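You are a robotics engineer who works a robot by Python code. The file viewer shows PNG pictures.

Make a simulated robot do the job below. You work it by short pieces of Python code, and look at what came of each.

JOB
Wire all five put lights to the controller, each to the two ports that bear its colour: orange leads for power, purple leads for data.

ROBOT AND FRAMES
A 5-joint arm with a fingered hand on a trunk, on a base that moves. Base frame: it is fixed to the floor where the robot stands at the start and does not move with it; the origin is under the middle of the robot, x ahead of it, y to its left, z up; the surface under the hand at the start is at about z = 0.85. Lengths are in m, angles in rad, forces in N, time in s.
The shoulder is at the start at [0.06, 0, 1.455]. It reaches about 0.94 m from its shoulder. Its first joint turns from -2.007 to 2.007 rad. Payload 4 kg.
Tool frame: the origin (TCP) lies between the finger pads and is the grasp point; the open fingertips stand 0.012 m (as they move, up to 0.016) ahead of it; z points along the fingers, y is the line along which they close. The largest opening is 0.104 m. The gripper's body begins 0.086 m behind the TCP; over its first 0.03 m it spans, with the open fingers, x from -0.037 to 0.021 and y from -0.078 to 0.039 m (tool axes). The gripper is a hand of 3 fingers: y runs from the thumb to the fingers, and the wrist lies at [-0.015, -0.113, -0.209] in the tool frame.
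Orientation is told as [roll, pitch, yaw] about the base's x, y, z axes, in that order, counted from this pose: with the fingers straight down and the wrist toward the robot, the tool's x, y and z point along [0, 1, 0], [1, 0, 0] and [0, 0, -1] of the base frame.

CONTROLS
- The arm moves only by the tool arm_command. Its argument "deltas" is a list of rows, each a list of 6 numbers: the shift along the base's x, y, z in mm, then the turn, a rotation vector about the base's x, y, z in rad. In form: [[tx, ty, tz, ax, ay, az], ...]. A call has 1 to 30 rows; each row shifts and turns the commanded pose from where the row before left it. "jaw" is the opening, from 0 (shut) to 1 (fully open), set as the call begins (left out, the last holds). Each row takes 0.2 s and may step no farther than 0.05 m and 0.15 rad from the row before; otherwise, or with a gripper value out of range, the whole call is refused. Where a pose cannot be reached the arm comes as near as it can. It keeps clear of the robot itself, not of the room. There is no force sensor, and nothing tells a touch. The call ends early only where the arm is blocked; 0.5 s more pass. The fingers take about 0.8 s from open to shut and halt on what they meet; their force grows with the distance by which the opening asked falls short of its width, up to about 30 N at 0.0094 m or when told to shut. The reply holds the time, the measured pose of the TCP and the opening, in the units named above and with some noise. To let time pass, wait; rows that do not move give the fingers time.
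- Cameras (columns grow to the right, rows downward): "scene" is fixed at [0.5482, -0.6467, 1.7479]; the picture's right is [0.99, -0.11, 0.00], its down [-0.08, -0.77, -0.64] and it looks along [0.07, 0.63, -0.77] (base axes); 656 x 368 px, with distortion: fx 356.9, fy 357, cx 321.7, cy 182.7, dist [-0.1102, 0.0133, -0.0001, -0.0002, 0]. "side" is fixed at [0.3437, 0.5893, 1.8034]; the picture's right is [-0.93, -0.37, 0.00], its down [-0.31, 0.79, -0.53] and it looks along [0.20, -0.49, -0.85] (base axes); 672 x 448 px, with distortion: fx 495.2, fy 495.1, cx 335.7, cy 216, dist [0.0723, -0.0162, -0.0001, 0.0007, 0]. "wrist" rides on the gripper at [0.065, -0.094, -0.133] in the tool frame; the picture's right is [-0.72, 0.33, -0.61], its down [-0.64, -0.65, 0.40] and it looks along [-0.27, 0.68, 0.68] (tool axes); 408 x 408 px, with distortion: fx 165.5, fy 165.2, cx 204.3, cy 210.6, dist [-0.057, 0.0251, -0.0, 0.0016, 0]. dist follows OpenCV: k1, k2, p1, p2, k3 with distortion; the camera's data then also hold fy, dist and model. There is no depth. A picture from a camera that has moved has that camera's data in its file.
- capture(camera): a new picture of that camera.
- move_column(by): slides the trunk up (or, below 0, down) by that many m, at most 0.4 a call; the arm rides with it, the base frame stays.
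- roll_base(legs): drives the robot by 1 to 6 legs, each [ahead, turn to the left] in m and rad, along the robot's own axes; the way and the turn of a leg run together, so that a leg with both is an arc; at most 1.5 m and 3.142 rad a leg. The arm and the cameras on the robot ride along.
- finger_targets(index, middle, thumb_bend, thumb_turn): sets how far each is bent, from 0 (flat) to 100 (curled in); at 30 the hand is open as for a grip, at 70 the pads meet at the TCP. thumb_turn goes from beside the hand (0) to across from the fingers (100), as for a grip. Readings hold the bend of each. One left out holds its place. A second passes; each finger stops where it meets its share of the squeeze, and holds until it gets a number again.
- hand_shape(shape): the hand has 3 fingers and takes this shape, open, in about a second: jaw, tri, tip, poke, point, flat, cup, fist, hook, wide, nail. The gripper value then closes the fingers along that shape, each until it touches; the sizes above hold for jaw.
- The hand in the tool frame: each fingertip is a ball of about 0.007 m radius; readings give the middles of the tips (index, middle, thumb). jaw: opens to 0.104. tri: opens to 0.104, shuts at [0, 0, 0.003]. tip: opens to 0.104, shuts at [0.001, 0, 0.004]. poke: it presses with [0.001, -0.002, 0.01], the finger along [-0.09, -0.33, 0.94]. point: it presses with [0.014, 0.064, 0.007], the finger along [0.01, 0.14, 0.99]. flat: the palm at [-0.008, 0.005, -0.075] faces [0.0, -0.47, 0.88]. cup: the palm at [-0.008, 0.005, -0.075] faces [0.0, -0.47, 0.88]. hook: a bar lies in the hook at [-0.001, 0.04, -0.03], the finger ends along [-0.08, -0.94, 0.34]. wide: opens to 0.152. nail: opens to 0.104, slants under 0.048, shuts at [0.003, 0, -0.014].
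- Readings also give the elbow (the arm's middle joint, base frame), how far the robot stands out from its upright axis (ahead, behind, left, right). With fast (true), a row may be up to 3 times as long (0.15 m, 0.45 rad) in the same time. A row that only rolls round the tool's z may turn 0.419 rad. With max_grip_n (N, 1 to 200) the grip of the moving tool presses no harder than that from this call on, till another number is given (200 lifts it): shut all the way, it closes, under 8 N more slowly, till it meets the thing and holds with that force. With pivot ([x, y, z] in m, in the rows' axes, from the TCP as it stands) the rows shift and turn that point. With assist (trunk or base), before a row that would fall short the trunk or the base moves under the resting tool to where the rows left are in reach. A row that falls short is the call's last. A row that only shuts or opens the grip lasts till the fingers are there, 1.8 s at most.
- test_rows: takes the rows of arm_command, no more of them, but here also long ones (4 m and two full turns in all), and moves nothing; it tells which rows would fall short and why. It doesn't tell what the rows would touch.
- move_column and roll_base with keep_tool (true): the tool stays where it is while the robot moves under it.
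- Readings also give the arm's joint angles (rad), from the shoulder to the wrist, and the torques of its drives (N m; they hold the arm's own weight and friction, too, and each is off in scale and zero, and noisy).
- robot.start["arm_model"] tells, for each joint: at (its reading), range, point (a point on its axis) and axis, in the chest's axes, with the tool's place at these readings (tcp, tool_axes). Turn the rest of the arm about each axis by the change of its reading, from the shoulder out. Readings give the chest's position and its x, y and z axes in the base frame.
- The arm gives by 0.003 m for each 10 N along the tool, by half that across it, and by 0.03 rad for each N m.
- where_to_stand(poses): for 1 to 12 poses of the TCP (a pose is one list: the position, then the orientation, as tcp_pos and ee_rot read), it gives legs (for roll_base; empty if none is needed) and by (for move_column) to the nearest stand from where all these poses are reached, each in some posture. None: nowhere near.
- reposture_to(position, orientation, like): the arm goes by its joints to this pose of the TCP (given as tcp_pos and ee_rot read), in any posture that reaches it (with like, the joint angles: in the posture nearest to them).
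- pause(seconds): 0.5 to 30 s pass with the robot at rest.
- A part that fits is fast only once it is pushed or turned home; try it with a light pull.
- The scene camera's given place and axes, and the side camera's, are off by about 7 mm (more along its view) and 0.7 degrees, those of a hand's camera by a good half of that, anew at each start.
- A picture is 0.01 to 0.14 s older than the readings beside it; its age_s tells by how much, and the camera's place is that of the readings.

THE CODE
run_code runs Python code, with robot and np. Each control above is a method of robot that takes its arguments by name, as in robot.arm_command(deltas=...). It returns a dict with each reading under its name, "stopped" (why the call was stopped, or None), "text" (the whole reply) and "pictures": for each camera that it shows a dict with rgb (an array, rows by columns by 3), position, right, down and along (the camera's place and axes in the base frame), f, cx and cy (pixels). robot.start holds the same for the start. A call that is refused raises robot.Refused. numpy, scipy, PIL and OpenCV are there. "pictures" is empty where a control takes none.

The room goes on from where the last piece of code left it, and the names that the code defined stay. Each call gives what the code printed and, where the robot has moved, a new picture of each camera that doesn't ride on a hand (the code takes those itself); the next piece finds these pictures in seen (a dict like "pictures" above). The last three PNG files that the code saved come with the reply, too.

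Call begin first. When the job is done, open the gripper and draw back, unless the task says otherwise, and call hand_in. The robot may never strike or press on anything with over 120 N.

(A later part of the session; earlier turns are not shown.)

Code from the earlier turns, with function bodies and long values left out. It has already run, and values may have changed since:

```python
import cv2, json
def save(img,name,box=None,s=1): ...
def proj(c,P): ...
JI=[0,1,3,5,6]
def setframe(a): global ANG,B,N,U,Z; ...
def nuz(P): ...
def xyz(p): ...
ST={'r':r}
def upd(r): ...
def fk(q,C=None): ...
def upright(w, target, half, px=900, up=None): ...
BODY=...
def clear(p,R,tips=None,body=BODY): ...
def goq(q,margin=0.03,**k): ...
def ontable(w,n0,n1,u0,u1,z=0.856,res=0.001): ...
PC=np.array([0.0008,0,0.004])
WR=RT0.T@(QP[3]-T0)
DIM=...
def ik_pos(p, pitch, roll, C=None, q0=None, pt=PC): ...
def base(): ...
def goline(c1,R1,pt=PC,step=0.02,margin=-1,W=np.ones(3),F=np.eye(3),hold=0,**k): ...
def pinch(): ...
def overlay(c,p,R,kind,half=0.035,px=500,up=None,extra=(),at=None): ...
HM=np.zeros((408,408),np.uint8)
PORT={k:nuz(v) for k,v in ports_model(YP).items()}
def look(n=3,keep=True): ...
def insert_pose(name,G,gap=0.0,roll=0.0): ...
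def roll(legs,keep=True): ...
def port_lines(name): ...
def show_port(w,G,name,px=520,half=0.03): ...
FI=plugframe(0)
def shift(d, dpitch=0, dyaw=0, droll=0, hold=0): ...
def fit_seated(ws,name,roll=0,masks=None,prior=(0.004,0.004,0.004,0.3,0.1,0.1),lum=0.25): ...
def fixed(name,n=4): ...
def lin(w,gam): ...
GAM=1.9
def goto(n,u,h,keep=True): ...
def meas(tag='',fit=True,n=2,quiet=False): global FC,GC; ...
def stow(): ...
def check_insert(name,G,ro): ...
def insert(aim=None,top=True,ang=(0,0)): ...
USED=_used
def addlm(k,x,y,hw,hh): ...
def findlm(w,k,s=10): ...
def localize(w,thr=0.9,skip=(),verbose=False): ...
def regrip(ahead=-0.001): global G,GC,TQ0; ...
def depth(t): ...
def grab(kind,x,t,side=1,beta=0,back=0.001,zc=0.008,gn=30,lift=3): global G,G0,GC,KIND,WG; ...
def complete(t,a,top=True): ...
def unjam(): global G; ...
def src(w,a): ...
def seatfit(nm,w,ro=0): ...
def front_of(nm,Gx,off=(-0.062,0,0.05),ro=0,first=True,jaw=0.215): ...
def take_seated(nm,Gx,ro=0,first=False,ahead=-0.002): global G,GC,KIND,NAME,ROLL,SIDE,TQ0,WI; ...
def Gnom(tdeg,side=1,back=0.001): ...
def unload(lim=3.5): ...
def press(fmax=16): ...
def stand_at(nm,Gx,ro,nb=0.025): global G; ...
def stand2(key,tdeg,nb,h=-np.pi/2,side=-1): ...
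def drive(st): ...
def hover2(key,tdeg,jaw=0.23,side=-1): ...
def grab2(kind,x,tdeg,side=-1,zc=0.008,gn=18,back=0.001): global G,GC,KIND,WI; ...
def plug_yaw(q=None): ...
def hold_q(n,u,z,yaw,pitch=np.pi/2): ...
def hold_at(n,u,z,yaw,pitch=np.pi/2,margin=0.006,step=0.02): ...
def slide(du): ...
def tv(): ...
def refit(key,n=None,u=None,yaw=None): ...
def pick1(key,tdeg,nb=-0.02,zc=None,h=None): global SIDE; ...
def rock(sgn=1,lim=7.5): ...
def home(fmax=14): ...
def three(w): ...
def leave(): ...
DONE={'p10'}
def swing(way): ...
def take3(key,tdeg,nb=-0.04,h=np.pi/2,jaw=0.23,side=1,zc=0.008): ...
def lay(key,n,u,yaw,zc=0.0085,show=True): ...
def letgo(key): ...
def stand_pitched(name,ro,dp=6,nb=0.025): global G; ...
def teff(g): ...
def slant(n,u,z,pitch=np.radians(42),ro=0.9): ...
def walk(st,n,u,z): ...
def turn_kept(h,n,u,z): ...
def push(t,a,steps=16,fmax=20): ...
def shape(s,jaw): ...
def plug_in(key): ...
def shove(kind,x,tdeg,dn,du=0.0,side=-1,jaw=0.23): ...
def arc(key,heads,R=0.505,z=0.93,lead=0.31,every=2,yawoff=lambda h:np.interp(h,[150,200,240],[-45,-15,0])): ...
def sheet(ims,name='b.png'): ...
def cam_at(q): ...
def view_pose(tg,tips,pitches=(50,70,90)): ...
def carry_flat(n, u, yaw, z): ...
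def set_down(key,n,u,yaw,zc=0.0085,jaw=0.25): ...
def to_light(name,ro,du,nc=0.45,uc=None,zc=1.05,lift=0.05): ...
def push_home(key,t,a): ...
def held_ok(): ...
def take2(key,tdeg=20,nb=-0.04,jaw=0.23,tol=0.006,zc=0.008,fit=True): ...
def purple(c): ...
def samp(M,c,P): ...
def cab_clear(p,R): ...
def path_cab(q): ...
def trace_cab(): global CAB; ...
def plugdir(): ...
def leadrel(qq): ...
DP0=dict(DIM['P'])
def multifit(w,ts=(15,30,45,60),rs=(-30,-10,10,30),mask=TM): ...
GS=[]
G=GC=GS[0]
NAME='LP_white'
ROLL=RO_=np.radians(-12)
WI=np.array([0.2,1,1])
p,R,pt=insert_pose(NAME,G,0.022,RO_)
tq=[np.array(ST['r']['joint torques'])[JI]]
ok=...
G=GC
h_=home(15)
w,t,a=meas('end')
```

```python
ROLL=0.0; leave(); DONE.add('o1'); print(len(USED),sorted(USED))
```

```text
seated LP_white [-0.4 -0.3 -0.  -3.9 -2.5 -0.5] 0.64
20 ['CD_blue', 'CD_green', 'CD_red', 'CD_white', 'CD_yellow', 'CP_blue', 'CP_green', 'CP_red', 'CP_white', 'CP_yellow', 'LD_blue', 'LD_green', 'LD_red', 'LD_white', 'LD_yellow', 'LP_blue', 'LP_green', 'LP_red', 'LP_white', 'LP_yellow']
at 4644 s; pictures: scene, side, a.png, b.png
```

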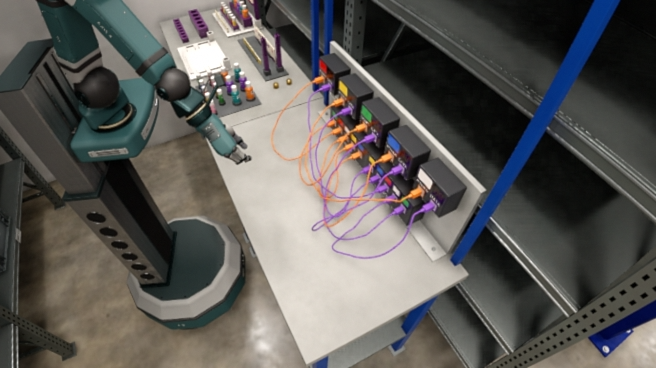

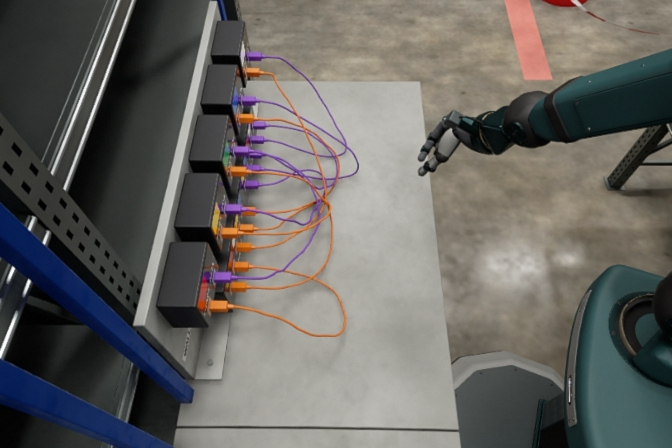

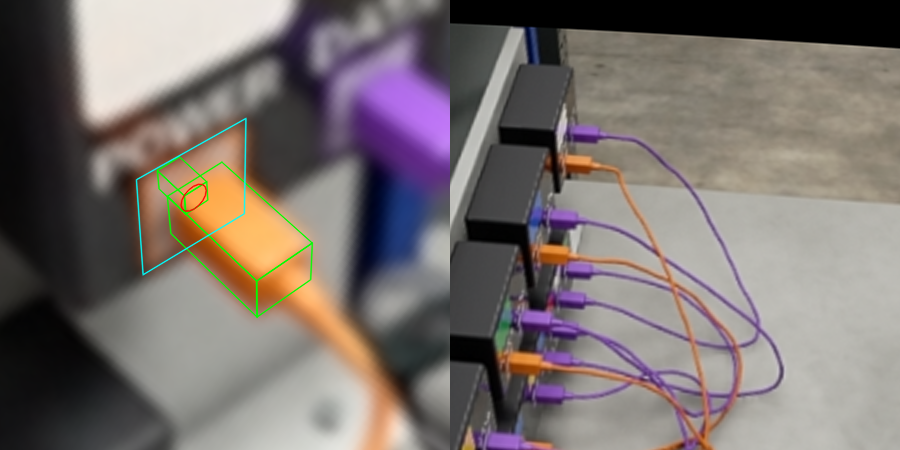

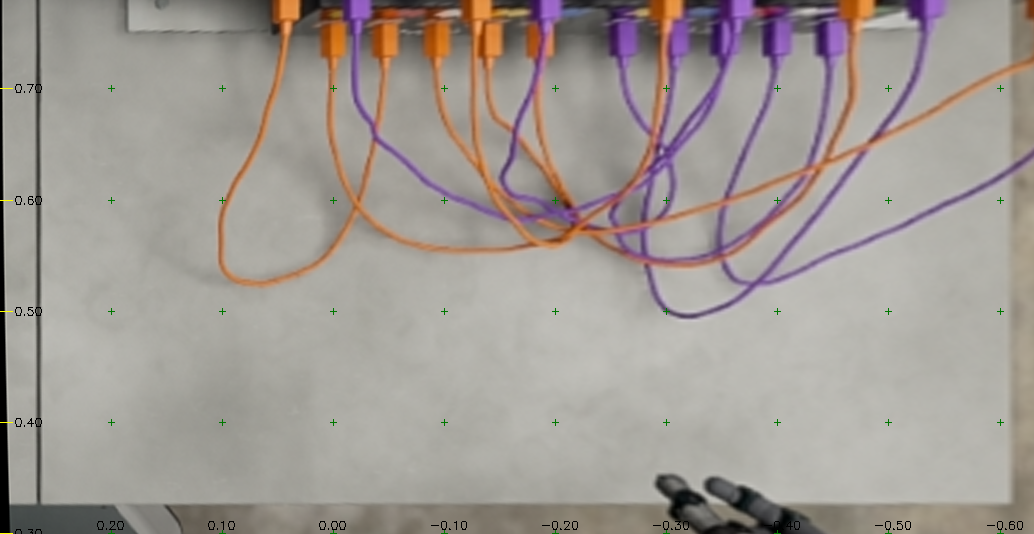

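```python
c=fixed('side',8)
for nm in PORT:
    try:
        x,e,ps=fit_seated([lin(c,GAM)],nm,0,prior=(0.004,0.002,0.0004,0.1,0.06,0.06)); print(nm,x.round(1),round(e,2))
    except Exception as ex: print(nm,ex)
save(np.hstack([upright(c,xyz([0.73,0.0,0.99]),0.13,750),upright(c,xyz([0.73,-0.30,0.99]),0.15,750)]),'a.png')
```

```text
LP_red [-5.7  2.9 -0.  -2.9 -0.7 -0. ] 0.76
LD_red [-5.3  3.1 -0.1  2.1  0.4  1.2] 0.8
LP_yellow [-5.5  3.2 -0.1  5.7  0.4  2.2] 0.97
LD_yellow [-5.3  3.4 -0.   2.7 -1.1  1.7] 0.88
LP_green [-3.3  2.2 -0.   8.5 -1.3 -0.1] 0.79
LD_green [-4.4  2.3 -0.1  3.2 -1.9 -1.6] 0.67
LP_blue [-3.8  1.6 -0.1 10.9 -1.2  1. ] 0.82
LD_blue [-3.4  2.  -0.1  1.2  0.4  0.5] 0.7
LP_white [-2.8  1.2 -0.1  0.6 -1.2  0.3] 0.49
LD_white [-2.7  0.3 -0.1 -0.5 -0.6  1. ] 0.58
CP_green [-5.   1.2 -0.1  9.9 -0.1 -0.3] 0.64
CP_red [-5.2  1.8 -0.   9.2 -0.1  0.6] 0.6
CP_white [-4.6  1.4 -0.   8.5 -0.2  0.8] 0.55
CP_yellow [-5.4  2.3 -0.1  8.1  0.4  1.1] 1.08
CP_blue [-3.9  1.3 -0.   0.6  0.2 -0. ] 1.01
CD_yellow [-3.7  0.7 -0.1 -1.8  0.4  1.3] 0.5
CD_blue [ 0.1  0.4  0.1  0.7 -1.4  2.2] 1.12
CD_red [-0.3  2.1 -0.  -0.8 -1.2  0.7] 0.8
CD_white [-3.9  0.9 -0.1  0.7 -1.3 -1.2] 0.49
CD_green [-4.4  0.2 -0.  -0.2  0.9  0.7] 0.77
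at 4644 s; pictures: a.png
```

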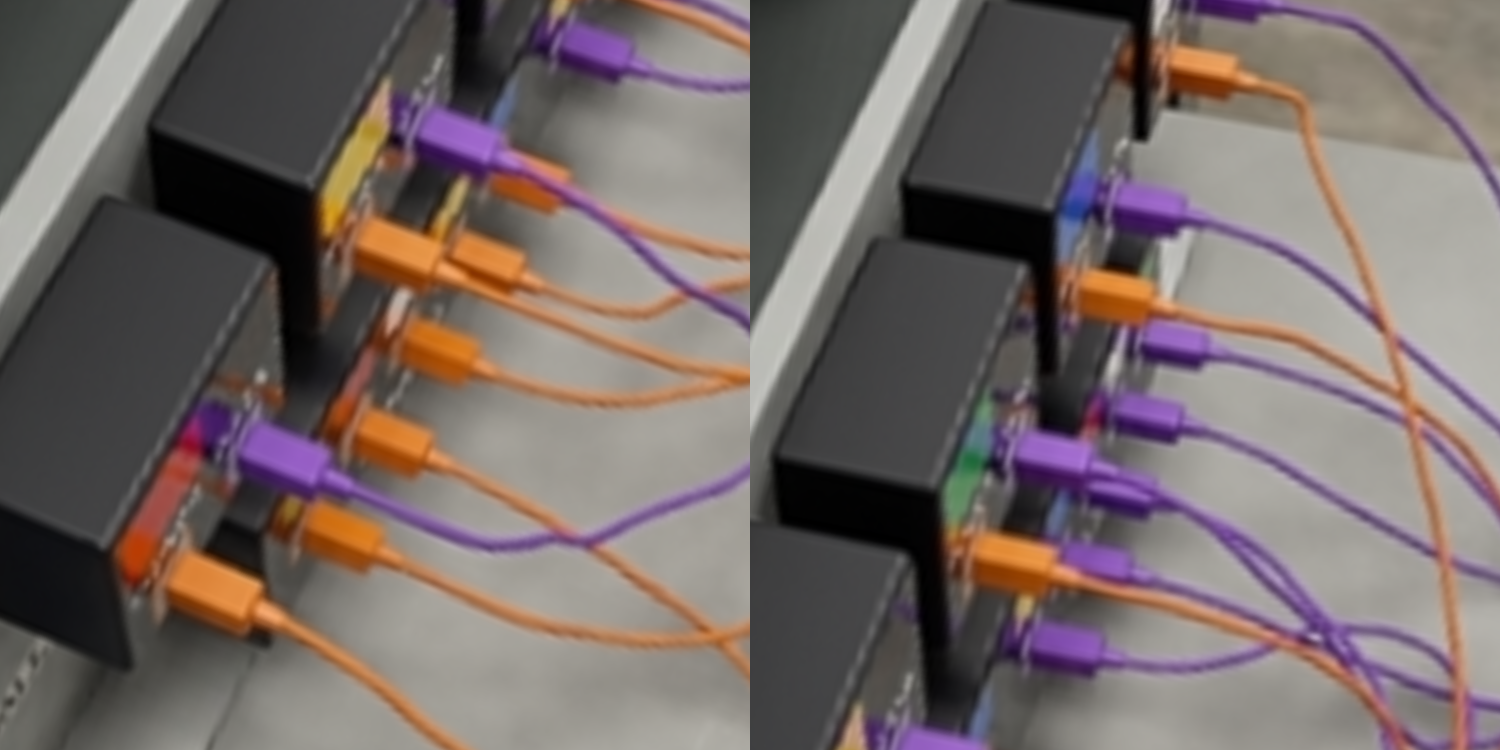

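```python
SEAT={}; VIEWS=[]
def survey(w,rmax=0.27):
    out={}
    for nm in PORT:
        P=xyz(PORT[nm]-[0.014,0,0]); d=P-w['position']; L=np.linalg.norm(d)
        if L>rmax or d@w['along']<0.5*L: continue
        uv=proj(w,P)[0]
        if not(20<uv[0]<388 and 20<uv[1]<388) or HM[int(uv[1])-6:int(uv[1])+7,int(uv[0])-6:int(uv[0])+7].min()<0.5*HM.max() and HMPOS or (not HMPOS and HM[int(uv[1])-6:int(uv[1])+7,int(uv[0])-6:int(uv[0])+7].max()>0.5): continue
        x,e,ps=seatfit(nm,w,np.radians(6) if nm[1]=='P' else 0); out[nm]=(x,e,ps,L); SEAT.setdefault(nm,[]).append((round(x[0],1),round(e,2),round(L,2)))
    print({k:(round(float(v[0][0]),1),round(float(v[1]),2),round(float(v[3]),2)) for k,v in out.items()}); return out
HMPOS=bool(HM[20,20]>0.5); print(HMPOS,HM.mean())
KIND='P'; WI=np.array([0.2,1,0.5]); ims=[]
for i,nm in enumerate(['LD_white','LP_white','LD_blue','LP_blue']):
    w=front_of(nm,Gnom(56),off=(-0.062,0,0.055),ro=0,first=(i==0)); o=survey(w); VIEWS.append((nm,w,o))
    ims.append(overlay(w,*o[nm][2],nm[1],0.04,400,up=Z,extra=port_lines(nm),at=xyz(PORT[nm]-[0.01,0,0])))
save(np.hstack(ims),'a.png'); save(np.clip(cv2.resize(np.asarray(w['rgb'],np.float32),(900,900),interpolation=cv2.INTER_CUBIC),0,255),'b.png')
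```

```text
False 0.17510092272202998
{'LP_white': (-0.6, 0.55, 0.23), 'LD_white': (-1.4, 0.62, 0.25)}
{'LD_blue': (-1.3, 0.42, 0.22), 'LP_white': (-0.7, 0.57, 0.25)}
{'LP_blue': (-1.3, 0.44, 0.24), 'LD_blue': (-1.3, 0.39, 0.25)}
{'LP_green': (-1.0, 0.58, 0.24), 'LD_green': (-2.1, 0.4, 0.24), 'LP_blue': (-1.8, 0.42, 0.26)}
at 4655 s; pictures: scene, side, a.png, b.png
```

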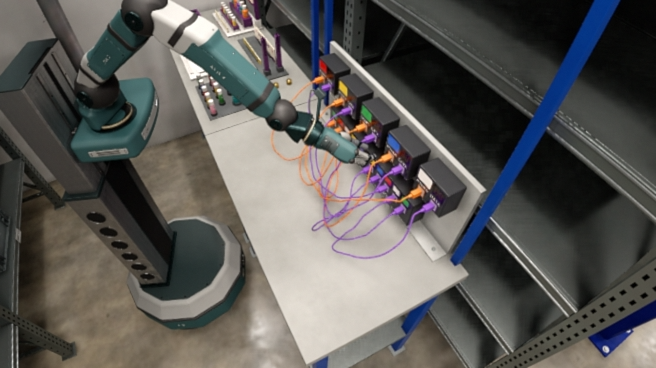

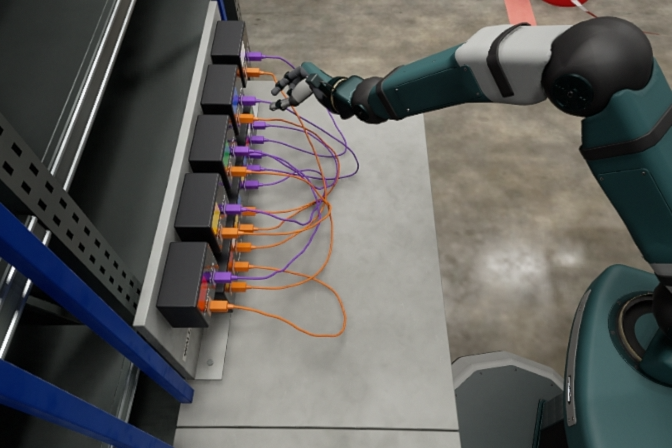

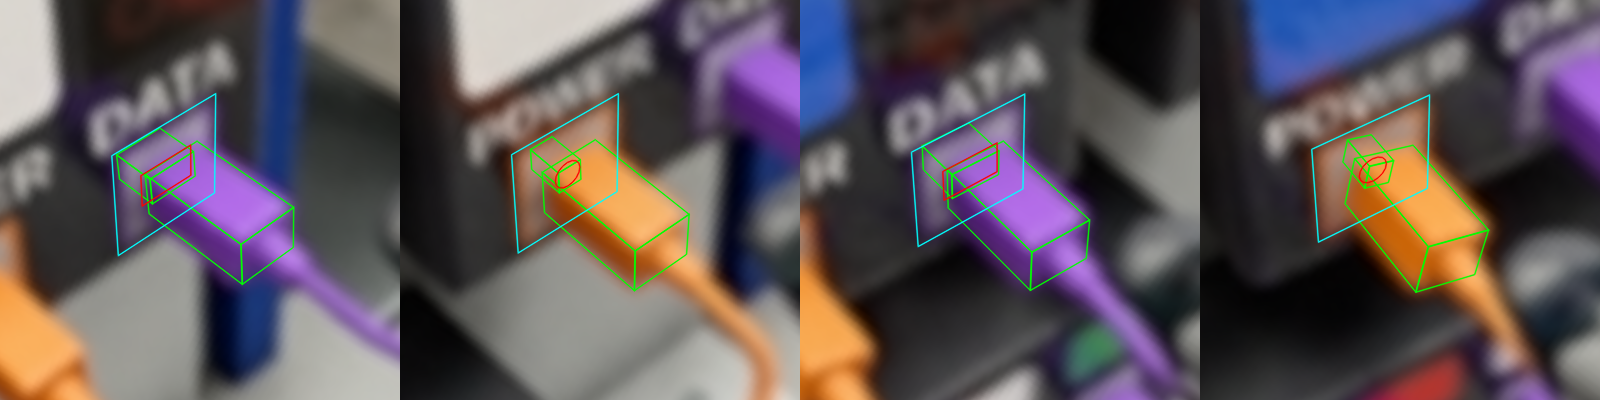

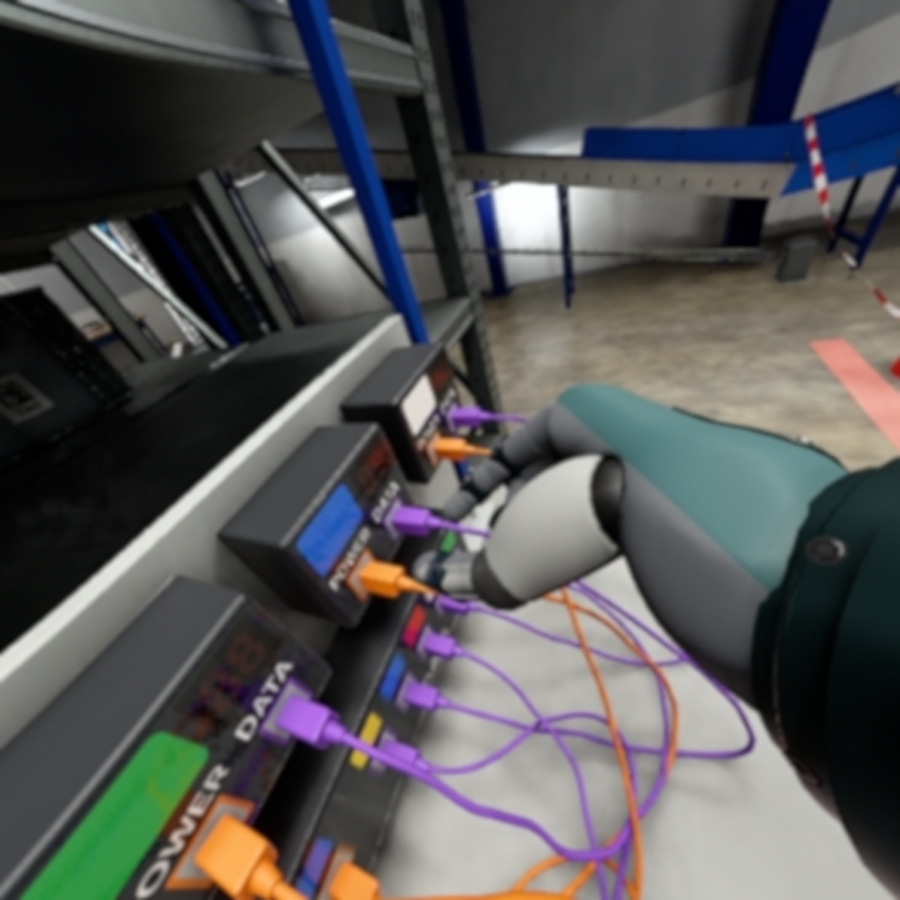

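```python
SEAT={}
for nm,w,o in VIEWS: survey(w,0.42)
stow(); assert goto(0.029,0.45,-0.35,keep=False); print(np.round(base(),3)); ims=[]
for i,nm in enumerate(['LD_green','LP_green','LD_yellow','LP_yellow','LD_red','LP_red']):
    w=front_of(nm,Gnom(56),off=(-0.062,0,0.055),ro=0,first=(i==0)); o=survey(w,0.42); VIEWS.append((nm,w,o))
    if nm in o: ims.append(overlay(w,*o[nm][2],nm[1],0.04,400,up=Z,extra=port_lines(nm),at=xyz(PORT[nm]-[0.01,0,0])))
    else: ims.append(upright(w,xyz(PORT[nm]-[0.01,0,0]),0.04,400))
save(np.vstack([np.hstack(ims[:3]),np.hstack(ims[3:])]),'a.png')
for nm in PORT: print(nm,[(float(a),float(b),float(c_)) for a,b,c_ in SEAT.get(nm,[])])
```

```text
{'LP_white': (-0.6, 0.55, 0.23), 'LD_white': (-1.4, 0.62, 0.25), 'CD_green': (-3.5, 0.5, 0.33)}
{'LD_blue': (-1.3, 0.42, 0.22), 'LP_white': (-0.7, 0.57, 0.25), 'CD_white': (-3.3, 0.62, 0.33), 'CD_green': (-2.0, 0.53, 0.34)}
{'LP_blue': (-1.3, 0.44, 0.24), 'LD_blue': (-1.3, 0.39, 0.25), 'CD_blue': (-2.3, 0.58, 0.34), 'CD_red': (-1.4, 0.66, 0.35), 'CD_white': (-3.0, 1.17, 0.36)}
{'LP_green': (-1.0, 0.58, 0.24), 'LD_green': (-2.1, 0.4, 0.24), 'LP_blue': (-1.8, 0.42, 0.26), 'LD_white': (-1.1, 0.48, 0.37), 'CD_yellow': (-0.8, 1.04, 0.35), 'CD_blue': (-2.6, 0.57, 0.35), 'CD_red': (-1.8, 0.63, 0.36)}
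[ 0.027  0.445 -0.354]
{'LP_green': (-0.8, 0.45, 0.23), 'LD_green': (-1.3, 0.4, 0.25), 'CP_blue': (-2.6, 0.56, 0.33), 'CD_yellow': (-0.2, 1.13, 0.35), 'CD_blue': (-2.3, 0.55, 0.37)}
{'LD_yellow': (-1.3, 0.39, 0.23), 'LP_green': (-1.0, 0.47, 0.25), 'CP_white': (-2.3, 0.61, 0.33), 'CP_yellow': (-2.6, 0.97, 0.34), 'CP_blue': (-2.6, 0.55, 0.35)}
{'LP_yellow': (-1.6, 0.42, 0.24), 'LD_yellow': (-1.5, 0.36, 0.25), 'LP_blue': (-1.3, 0.46, 0.4), 'CP_green': (-2.5, 0.52, 0.34), 'CP_red': (-2.4, 0.61, 0.35), 'CP_white': (-2.4, 0.82, 0.36)}
{'LP_red': (-0.8, 0.53, 0.24), 'LD_red': (-1.3, 0.39, 0.24), 'LP_yellow': (-1.6, 0.41, 0.26), 'LD_green': (-1.4, 0.4, 0.37), 'CP_green': (-2.4, 0.52, 0.35), 'CP_red': (-2.0, 0.66, 0.36)}
{'LP_red': (-1.4, 0.37, 0.25), 'LD_yellow': (-1.5, 0.38, 0.33), 'LP_green': (-0.5, 0.52, 0.39)}
{'LP_yellow': (-1.5, 0.5, 0.32), 'LD_yellow': (-1.7, 0.39, 0.35), 'LP_green': (-0.9, 0.5, 0.42)}
LP_red [(-0.8, 0.53, 0.24), (-1.4, 0.37, 0.25)]
LD_red [(-1.3, 0.39, 0.24)]
LP_yellow [(-1.6, 0.42, 0.24), (-1.6, 0.41, 0.26), (-1.5, 0.5, 0.32)]
LD_yellow [(-1.3, 0.39, 0.23), (-1.5, 0.36, 0.25), (-1.5, 0.38, 0.33), (-1.7, 0.39, 0.35)]
LP_green [(-1.0, 0.58, 0.24), (-0.8, 0.45, 0.23), (-1.0, 0.47, 0.25), (-0.5, 0.52, 0.39), (-0.9, 0.5, 0.42)]
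LD_green [(-2.1, 0.4, 0.24), (-1.3, 0.4, 0.25), (-1.4, 0.4, 0.37)]
LP_blue [(-1.3, 0.44, 0.24), (-1.8, 0.42, 0.26), (-1.3, 0.46, 0.4)]
LD_blue [(-1.3, 0.42, 0.22), (-1.3, 0.39, 0.25)]
LP_white [(-0.6, 0.55, 0.23), (-0.7, 0.57, 0.25)]
LD_white [(-1.4, 0.62, 0.25), (-1.1, 0.48, 0.37)]
CP_green [(-2.5, 0.52, 0.34), (-2.4, 0.52, 0.35)]
CP_red [(-2.4, 0.61, 0.35), (-2.0, 0.66, 0.36)]
CP_white [(-2.3, 0.61, 0.33), (-2.4, 0.82, 0.36)]
CP_yellow [(-2.6, 0.97, 0.34)]
CP_blue [(-2.6, 0.56, 0.33), (-2.6, 0.55, 0.35)]
CD_yellow [(-0.8, 1.04, 0.35), (-0.2, 1.13, 0.35)]
CD_blue [(-2.3, 0.58, 0.34), (-2.6, 0.57, 0.35), (-2.3, 0.55, 0.37)]
CD_red [(-1.4, 0.66, 0.35), (-1.8, 0.63, 0.36)]
CD_white [(-3.3, 0.62, 0.33), (-3.0, 1.17, 0.36)]
CD_green [(-3.5, 0.5, 0.33), (-2.0, 0.53, 0.34)]
at 4682 s; pictures: scene, side, a.png
```

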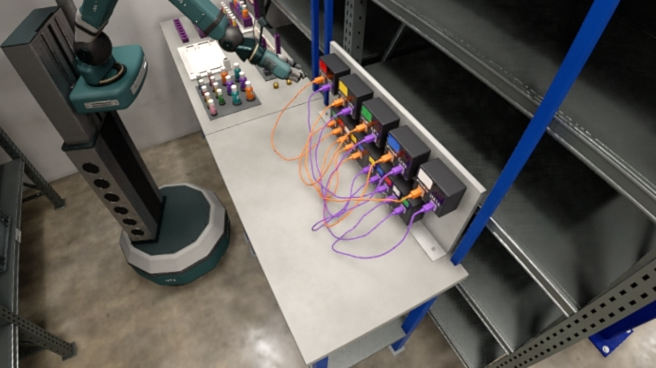

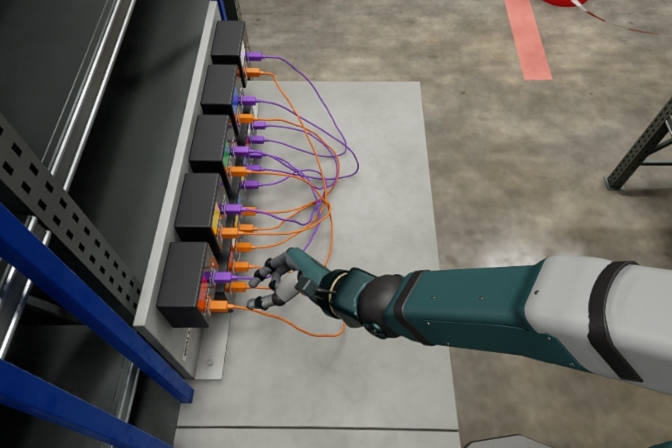

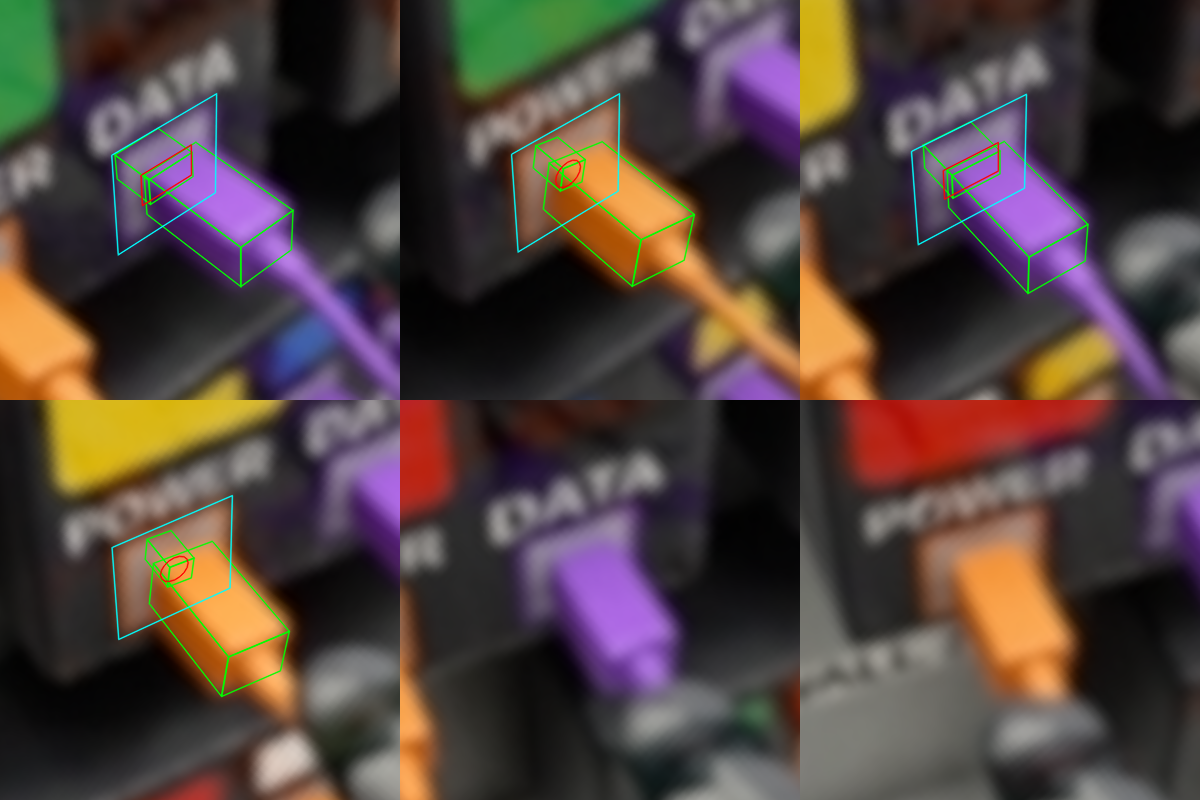

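```python
stow(); assert goto(0.0,-0.05,-0.35,keep=False); print(np.round(base(),3))
def cabtop(n,u):
    # upper bound of the leads' height over the table
    return np.interp(n,[0.40,0.47,0.52,0.58,0.66,0.75],[0.86,0.90,0.97,1.02,1.06,1.07])
def hand_over(p,R):
    S=list(BODY)+[([0.04,-0.10,-0.17],0.015),([0,0.035,-0.04],0.02)]+[(t_,0.01) for t_ in ST['r']['fingertips']]+[(WR,0.055)]
    out=9
    for c_,r_ in S:
        x=nuz(p+R@np.array(c_)); nn=np.linspace(0.38,0.75,38); zz=cabtop(nn,0)
        d=np.min(np.hypot(nn-x[0],np.maximum(x[2]-zz,0)))-r_; out=min(out,d)
    return out
def find_view(tg):
    best=[]
    for n_ in (0.52,0.58,0.64,0.68):
        for du_ in (-0.2,-0.12,-0.04,0.04):
            for z_ in (1.03,1.07,1.11,1.15):
                if z_<cabtop(n_,0)+0.03: continue
                for pit in (0,20,45):
                    for ro in (0.2,0.6,1.0,1.4):
                        q,e=ik_pos(xyz([n_,tg[1]+du_,z_]),np.radians(pit),ro)
                        if e>0.002: continue
                        c=cam_at(q); d=xyz(tg)-c['position']; L=np.linalg.norm(d)
                        if d@c['along']<0.62*L: continue
                        uv=proj(c,xyz(tg))[0]
                        if not(30<uv[0]<378 and 30<uv[1]<378) or HM[max(0,int(uv[1])-22):int(uv[1])+23,max(0,int(uv[0])-22):int(uv[0])+23].max()>0.5: continue
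                        p,R=fk(q)
                        if clear(p,R)[0]<0.03 or hand_over(p,R)<0.02: continue
                        s=np.sqrt(1-(d@N/L)**2); best.append((L/s,L,q,uv,nuz(c['position'])))
    best.sort(key=lambda x:x[0]); return best
BV=find_view(PORT['CD_white']-[0.014,0,0])
for b_ in BV[:5]: print(round(b_[0],3),round(b_[1],3),b_[2].round(2),b_[3].round(0),b_[4].round(3))
```

```text
[-0.    -0.054 -0.35 ]
0.355 0.337 [0.23 0.74 1.31 0.31 0.2 ] [ 62. 273.] [ 0.627 -0.345  1.243]
0.365 0.351 [0.25 0.72 1.36 0.27 0.6 ] [ 95. 312.] [ 0.636 -0.364  1.26 ]
0.366 0.319 [ 0.14  0.6   1.83 -0.51  0.2 ] [ 96. 310.] [ 0.575 -0.249  1.185]
0.369 0.347 [0.14 0.63 1.51 0.22 0.2 ] [122. 262.] [ 0.616 -0.271  1.243]
0.373 0.357 [0.15 0.62 1.55 0.19 0.6 ] [142. 279.] [ 0.627 -0.289  1.26 ]
at 4695 s; pictures: scene, side
```

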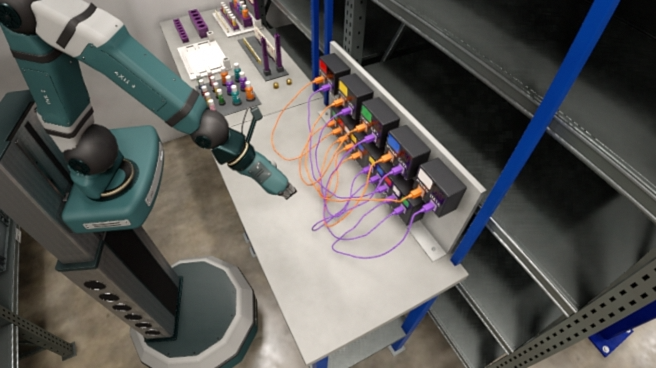

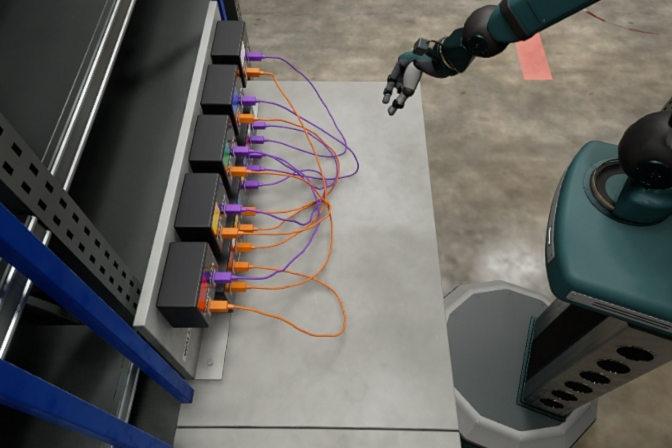

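```python
q=BV[0][2]; p,R=fk(q); c0=nuz(p+R@PC); print(c0.round(3)); SEAT={}; CV=[]
assert goq(q+np.array([0,-0.12,0.05,0,0]),margin=0.03) is not None
for du_ in (0,0.035,0.07,0.105,0.14,-0.035):
    qq,e=ik_pos(xyz(c0+[0.0,du_,0]),np.radians(45),0.25); assert e<0.002 and hand_over(*fk(qq))>0.015
    assert goq(qq,margin=0.025) is not None
    w,k,e=localize(look(6,False)); print(nuz(w['position']).round(3),k,round(e,2)); survey(w,0.40); CV.append(w)
stow()
for nm in PORT:
    if nm[:2]=='CD': print(nm,[(float(a),float(b)) for a,b,c_ in SEAT.get(nm,[])])
rows_=[]
for w in CV:
    im=np.ascontiguousarray(np.clip(ontable(w,0.695,0.765,-0.18,-0.415,z=0.9232+0.0055,res=0.0003),0,255))
    for n_ in (0.7463-0.0275-0.0013,): y_=int(round((0.765-n_)/0.0003)); im[y_,::6]=(0,255,0); im[y_,1::6]=(0,255,0)
    rows_.append(im)
save(np.hstack([np.vstack(rows_[:3]),np.vstack(rows_[3:])]),'a.png')
```

```text
[ 0.68 -0.46  1.11]
[ 0.629 -0.345  1.247] 4 0.14
{'LD_blue': (-1.2, 0.6, 0.22), 'LP_white': (-1.2, 0.5, 0.24), 'LD_white': (-1.1, 0.58, 0.26), 'CD_red': (-2.0, 0.66, 0.34), 'CD_white': (-2.3, 0.89, 0.34), 'CD_green': (-2.2, 0.52, 0.34)}
[ 0.625 -0.315  1.244] 4 0.11
{'LP_blue': (-1.2, 0.81, 0.22), 'LD_blue': (-1.9, 0.59, 0.22), 'LP_white': (-0.8, 0.61, 0.25), 'CD_red': (-2.2, 0.69, 0.34), 'CD_white': (-1.7, 0.83, 0.34), 'CD_green': (-1.9, 0.5, 0.35)}
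[ 0.621 -0.283  1.244] 6 0.16
{'LP_blue': (-1.2, 0.64, 0.23), 'LD_blue': (-1.2, 0.54, 0.23), 'CD_blue': (-1.8, 0.62, 0.34), 'CD_red': (1.5, 1.41, 0.34), 'CD_white': (-2.2, 0.7, 0.34), 'CD_green': (-1.4, 0.71, 0.35)}
[ 0.615 -0.249  1.247] 5 0.13
{'LD_green': (-1.8, 0.44, 0.24), 'LP_blue': (-1.3, 0.63, 0.23), 'LD_blue': (-1.2, 0.41, 0.25), 'CD_yellow': (-2.4, 0.77, 0.35), 'CD_blue': (-2.7, 0.61, 0.34), 'CD_red': (-0.5, 0.98, 0.35), 'CD_white': (-2.5, 0.68, 0.36), 'CD_green': (-5.2, 0.68, 0.37)}
[ 0.61  -0.216  1.246] 3 0.11
{'LD_green': (-2.1, 0.57, 0.23), 'LP_blue': (-1.5, 0.55, 0.24), 'CP_blue': (-3.2, 0.57, 0.35), 'CD_yellow': (-2.3, 0.81, 0.34), 'CD_blue': (-1.6, 0.63, 0.35), 'CD_red': (-1.5, 0.62, 0.35), 'CD_white': (0.2, 1.13, 0.37)}
[ 0.634 -0.382  1.247] 3 0.17
{'LP_white': (-1.0, 0.55, 0.23), 'LD_white': (-1.1, 0.56, 0.24), 'CD_white': (-3.1, 0.71, 0.34), 'CD_green': (-2.8, 0.55, 0.34)}
CD_yellow [(-2.4, 0.77), (-2.3, 0.81)]
CD_blue [(-1.8, 0.62), (-2.7, 0.61), (-1.6, 0.63)]
CD_red [(-2.0, 0.66), (-2.2, 0.69), (1.5, 1.41), (-0.5, 0.98), (-1.5, 0.62)]
CD_white [(-2.3, 0.89), (-1.7, 0.83), (-2.2, 0.7), (-2.5, 0.68), (0.2, 1.13), (-3.1, 0.71)]
CD_green [(-2.2, 0.52), (-1.9, 0.5), (-1.4, 0.71), (-5.2, 0.68), (-2.8, 0.55)]
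at 4711 s; pictures: scene, side, a.png
```

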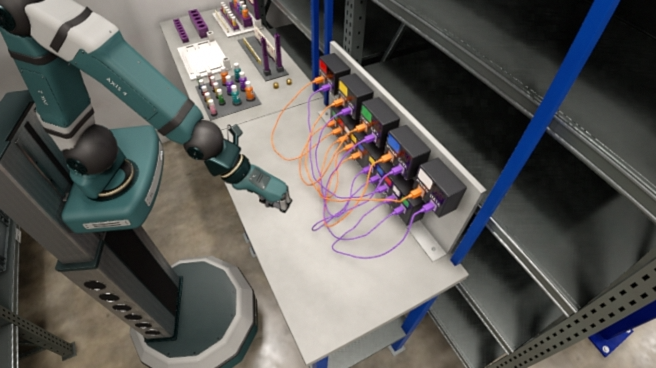

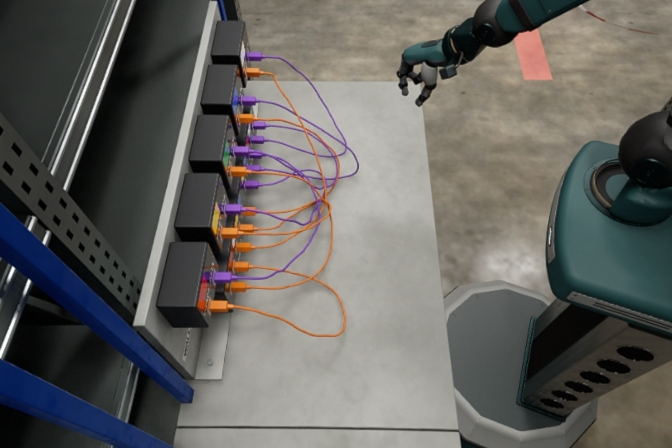

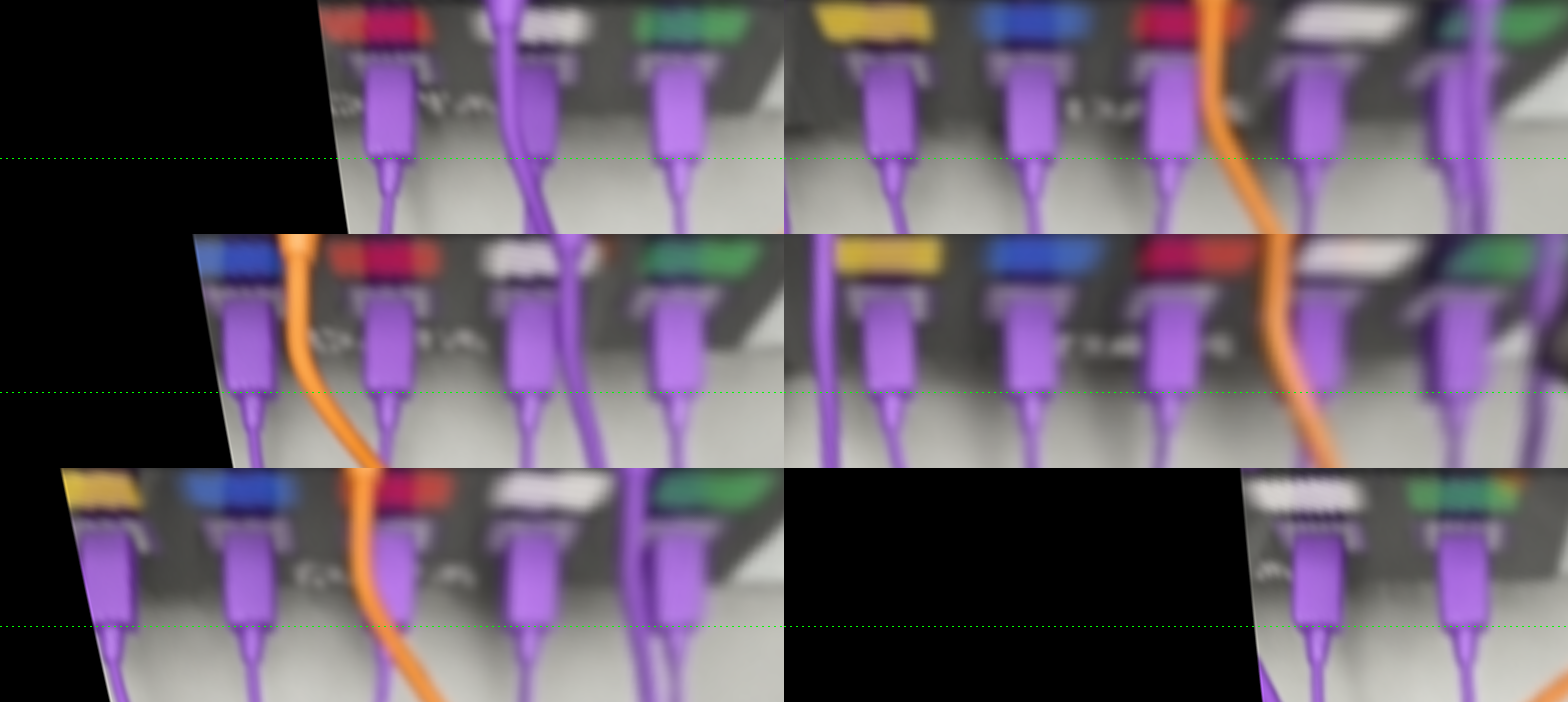

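```python
shape('jaw',1.0); r=roll([[-0.12,0]],keep=False); print(r['stopped'],np.round(base(),3),nuz(pinch()).round(3),ST['r']['gripper_width'])
upd(robot.pause(seconds=30)); upd(robot.pause(seconds=20))
c=fixed('side',8); c2=fixed('scene',6)
for nm in PORT:
    x,e,ps=fit_seated([lin(c,GAM)],nm,0,prior=(0.004,0.002,0.0004,0.1,0.06,0.06)); print(nm,round(x[0],1),end='; ')
s0=dict(c2); s0['rgb']=np.asarray(robot.start['pictures']['scene']['rgb'],np.float32)
tg=xyz([0.62,0.45,0.9])
save(np.hstack([upright(s0,tg,0.45,700),upright(c2,tg,0.45,700)]),'a.png')
save(np.hstack([upright(c2,xyz([0.66,-0.17,0.97]),0.32,800),upright(c,xyz([0.66,-0.15,0.97]),0.33,800)]),'b.png')
```

```text
None [-0.109 -0.015 -0.349] [ 0.285 -0.279  1.077] 0.0989
LP_red -5.6; LD_red -5.3; LP_yellow -5.4; LD_yellow -5.1; LP_green -3.5; LD_green -4.5; LP_blue -3.8; LD_blue -3.1; LP_white -2.8; LD_white -2.4; CP_green -4.9; CP_red -5.0; CP_white -4.8; CP_yellow -5.5; CP_blue -3.9; CD_yellow -3.6; CD_blue 0.1; CD_red -0.3; CD_white -3.9; CD_green -0.4;
at 4765 s; pictures: scene, side, a.png, b.png
```

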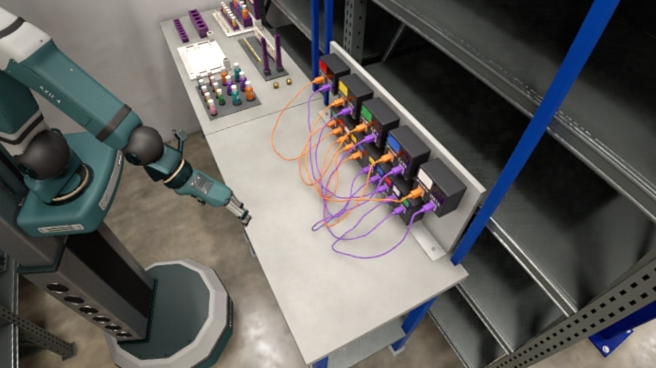

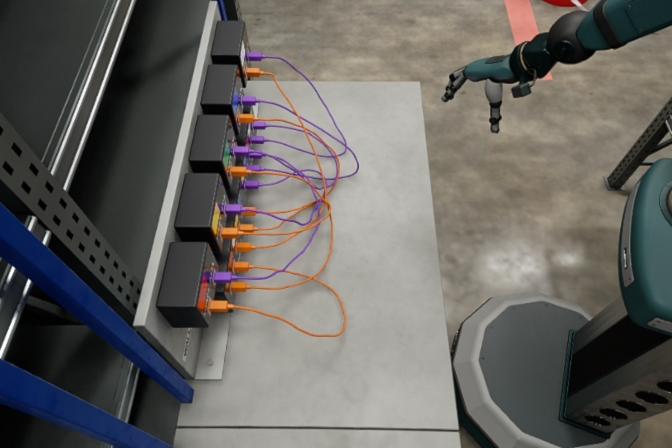

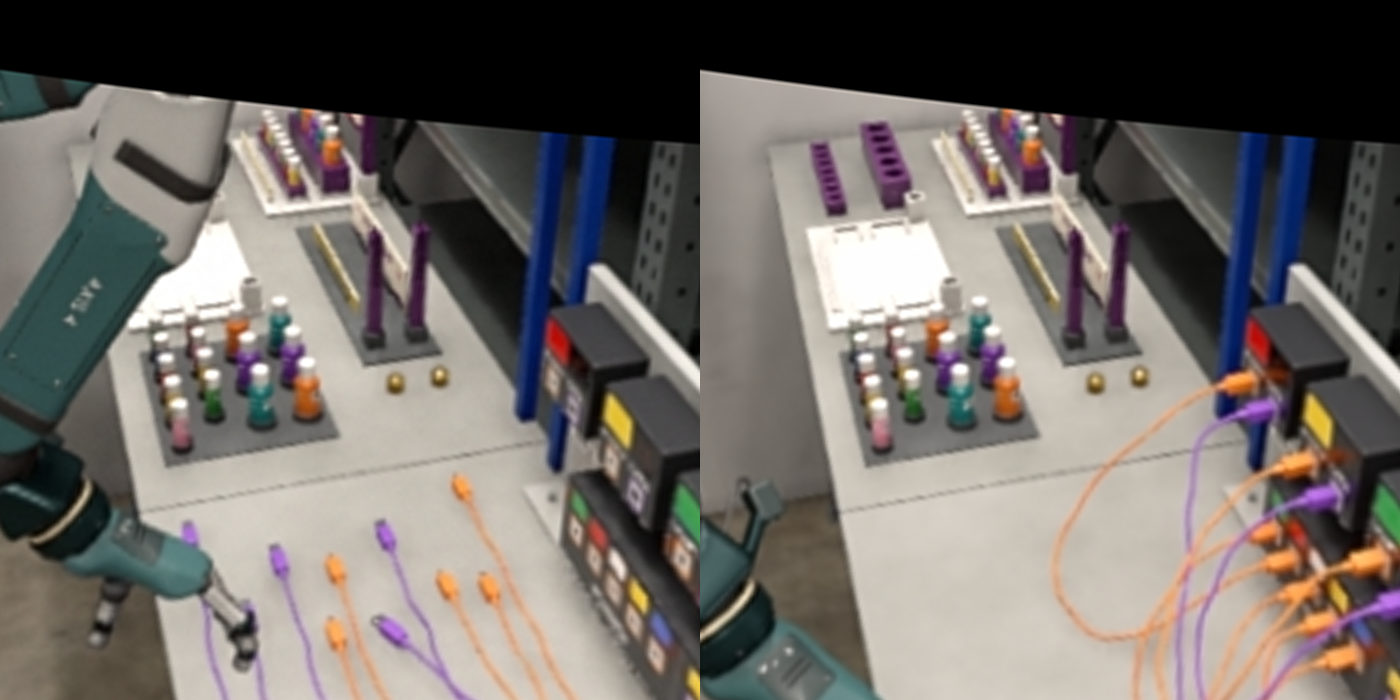

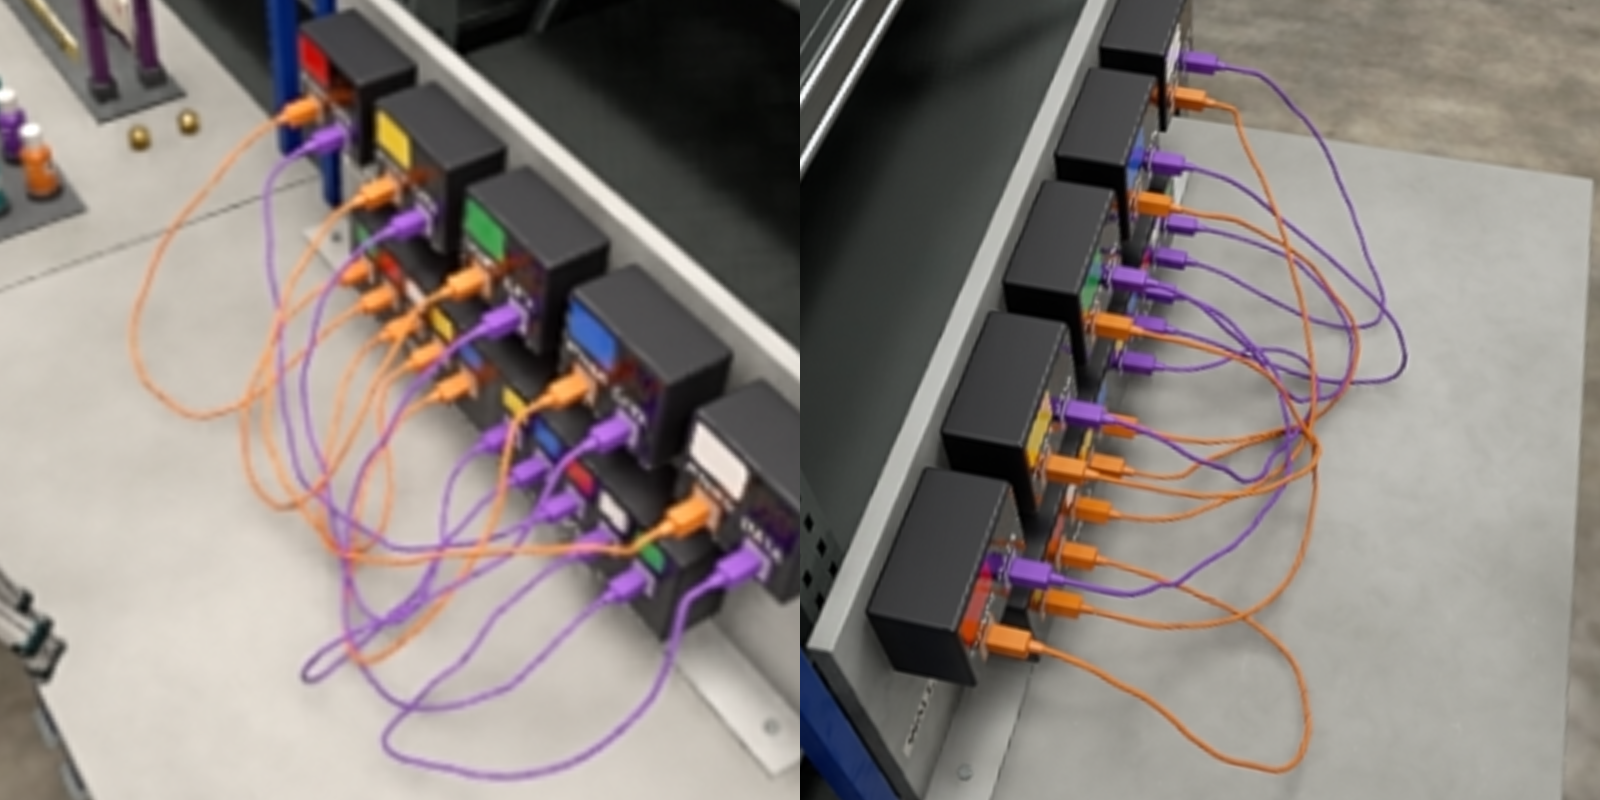

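Request:
hand_in()

```text
Handed in.
```

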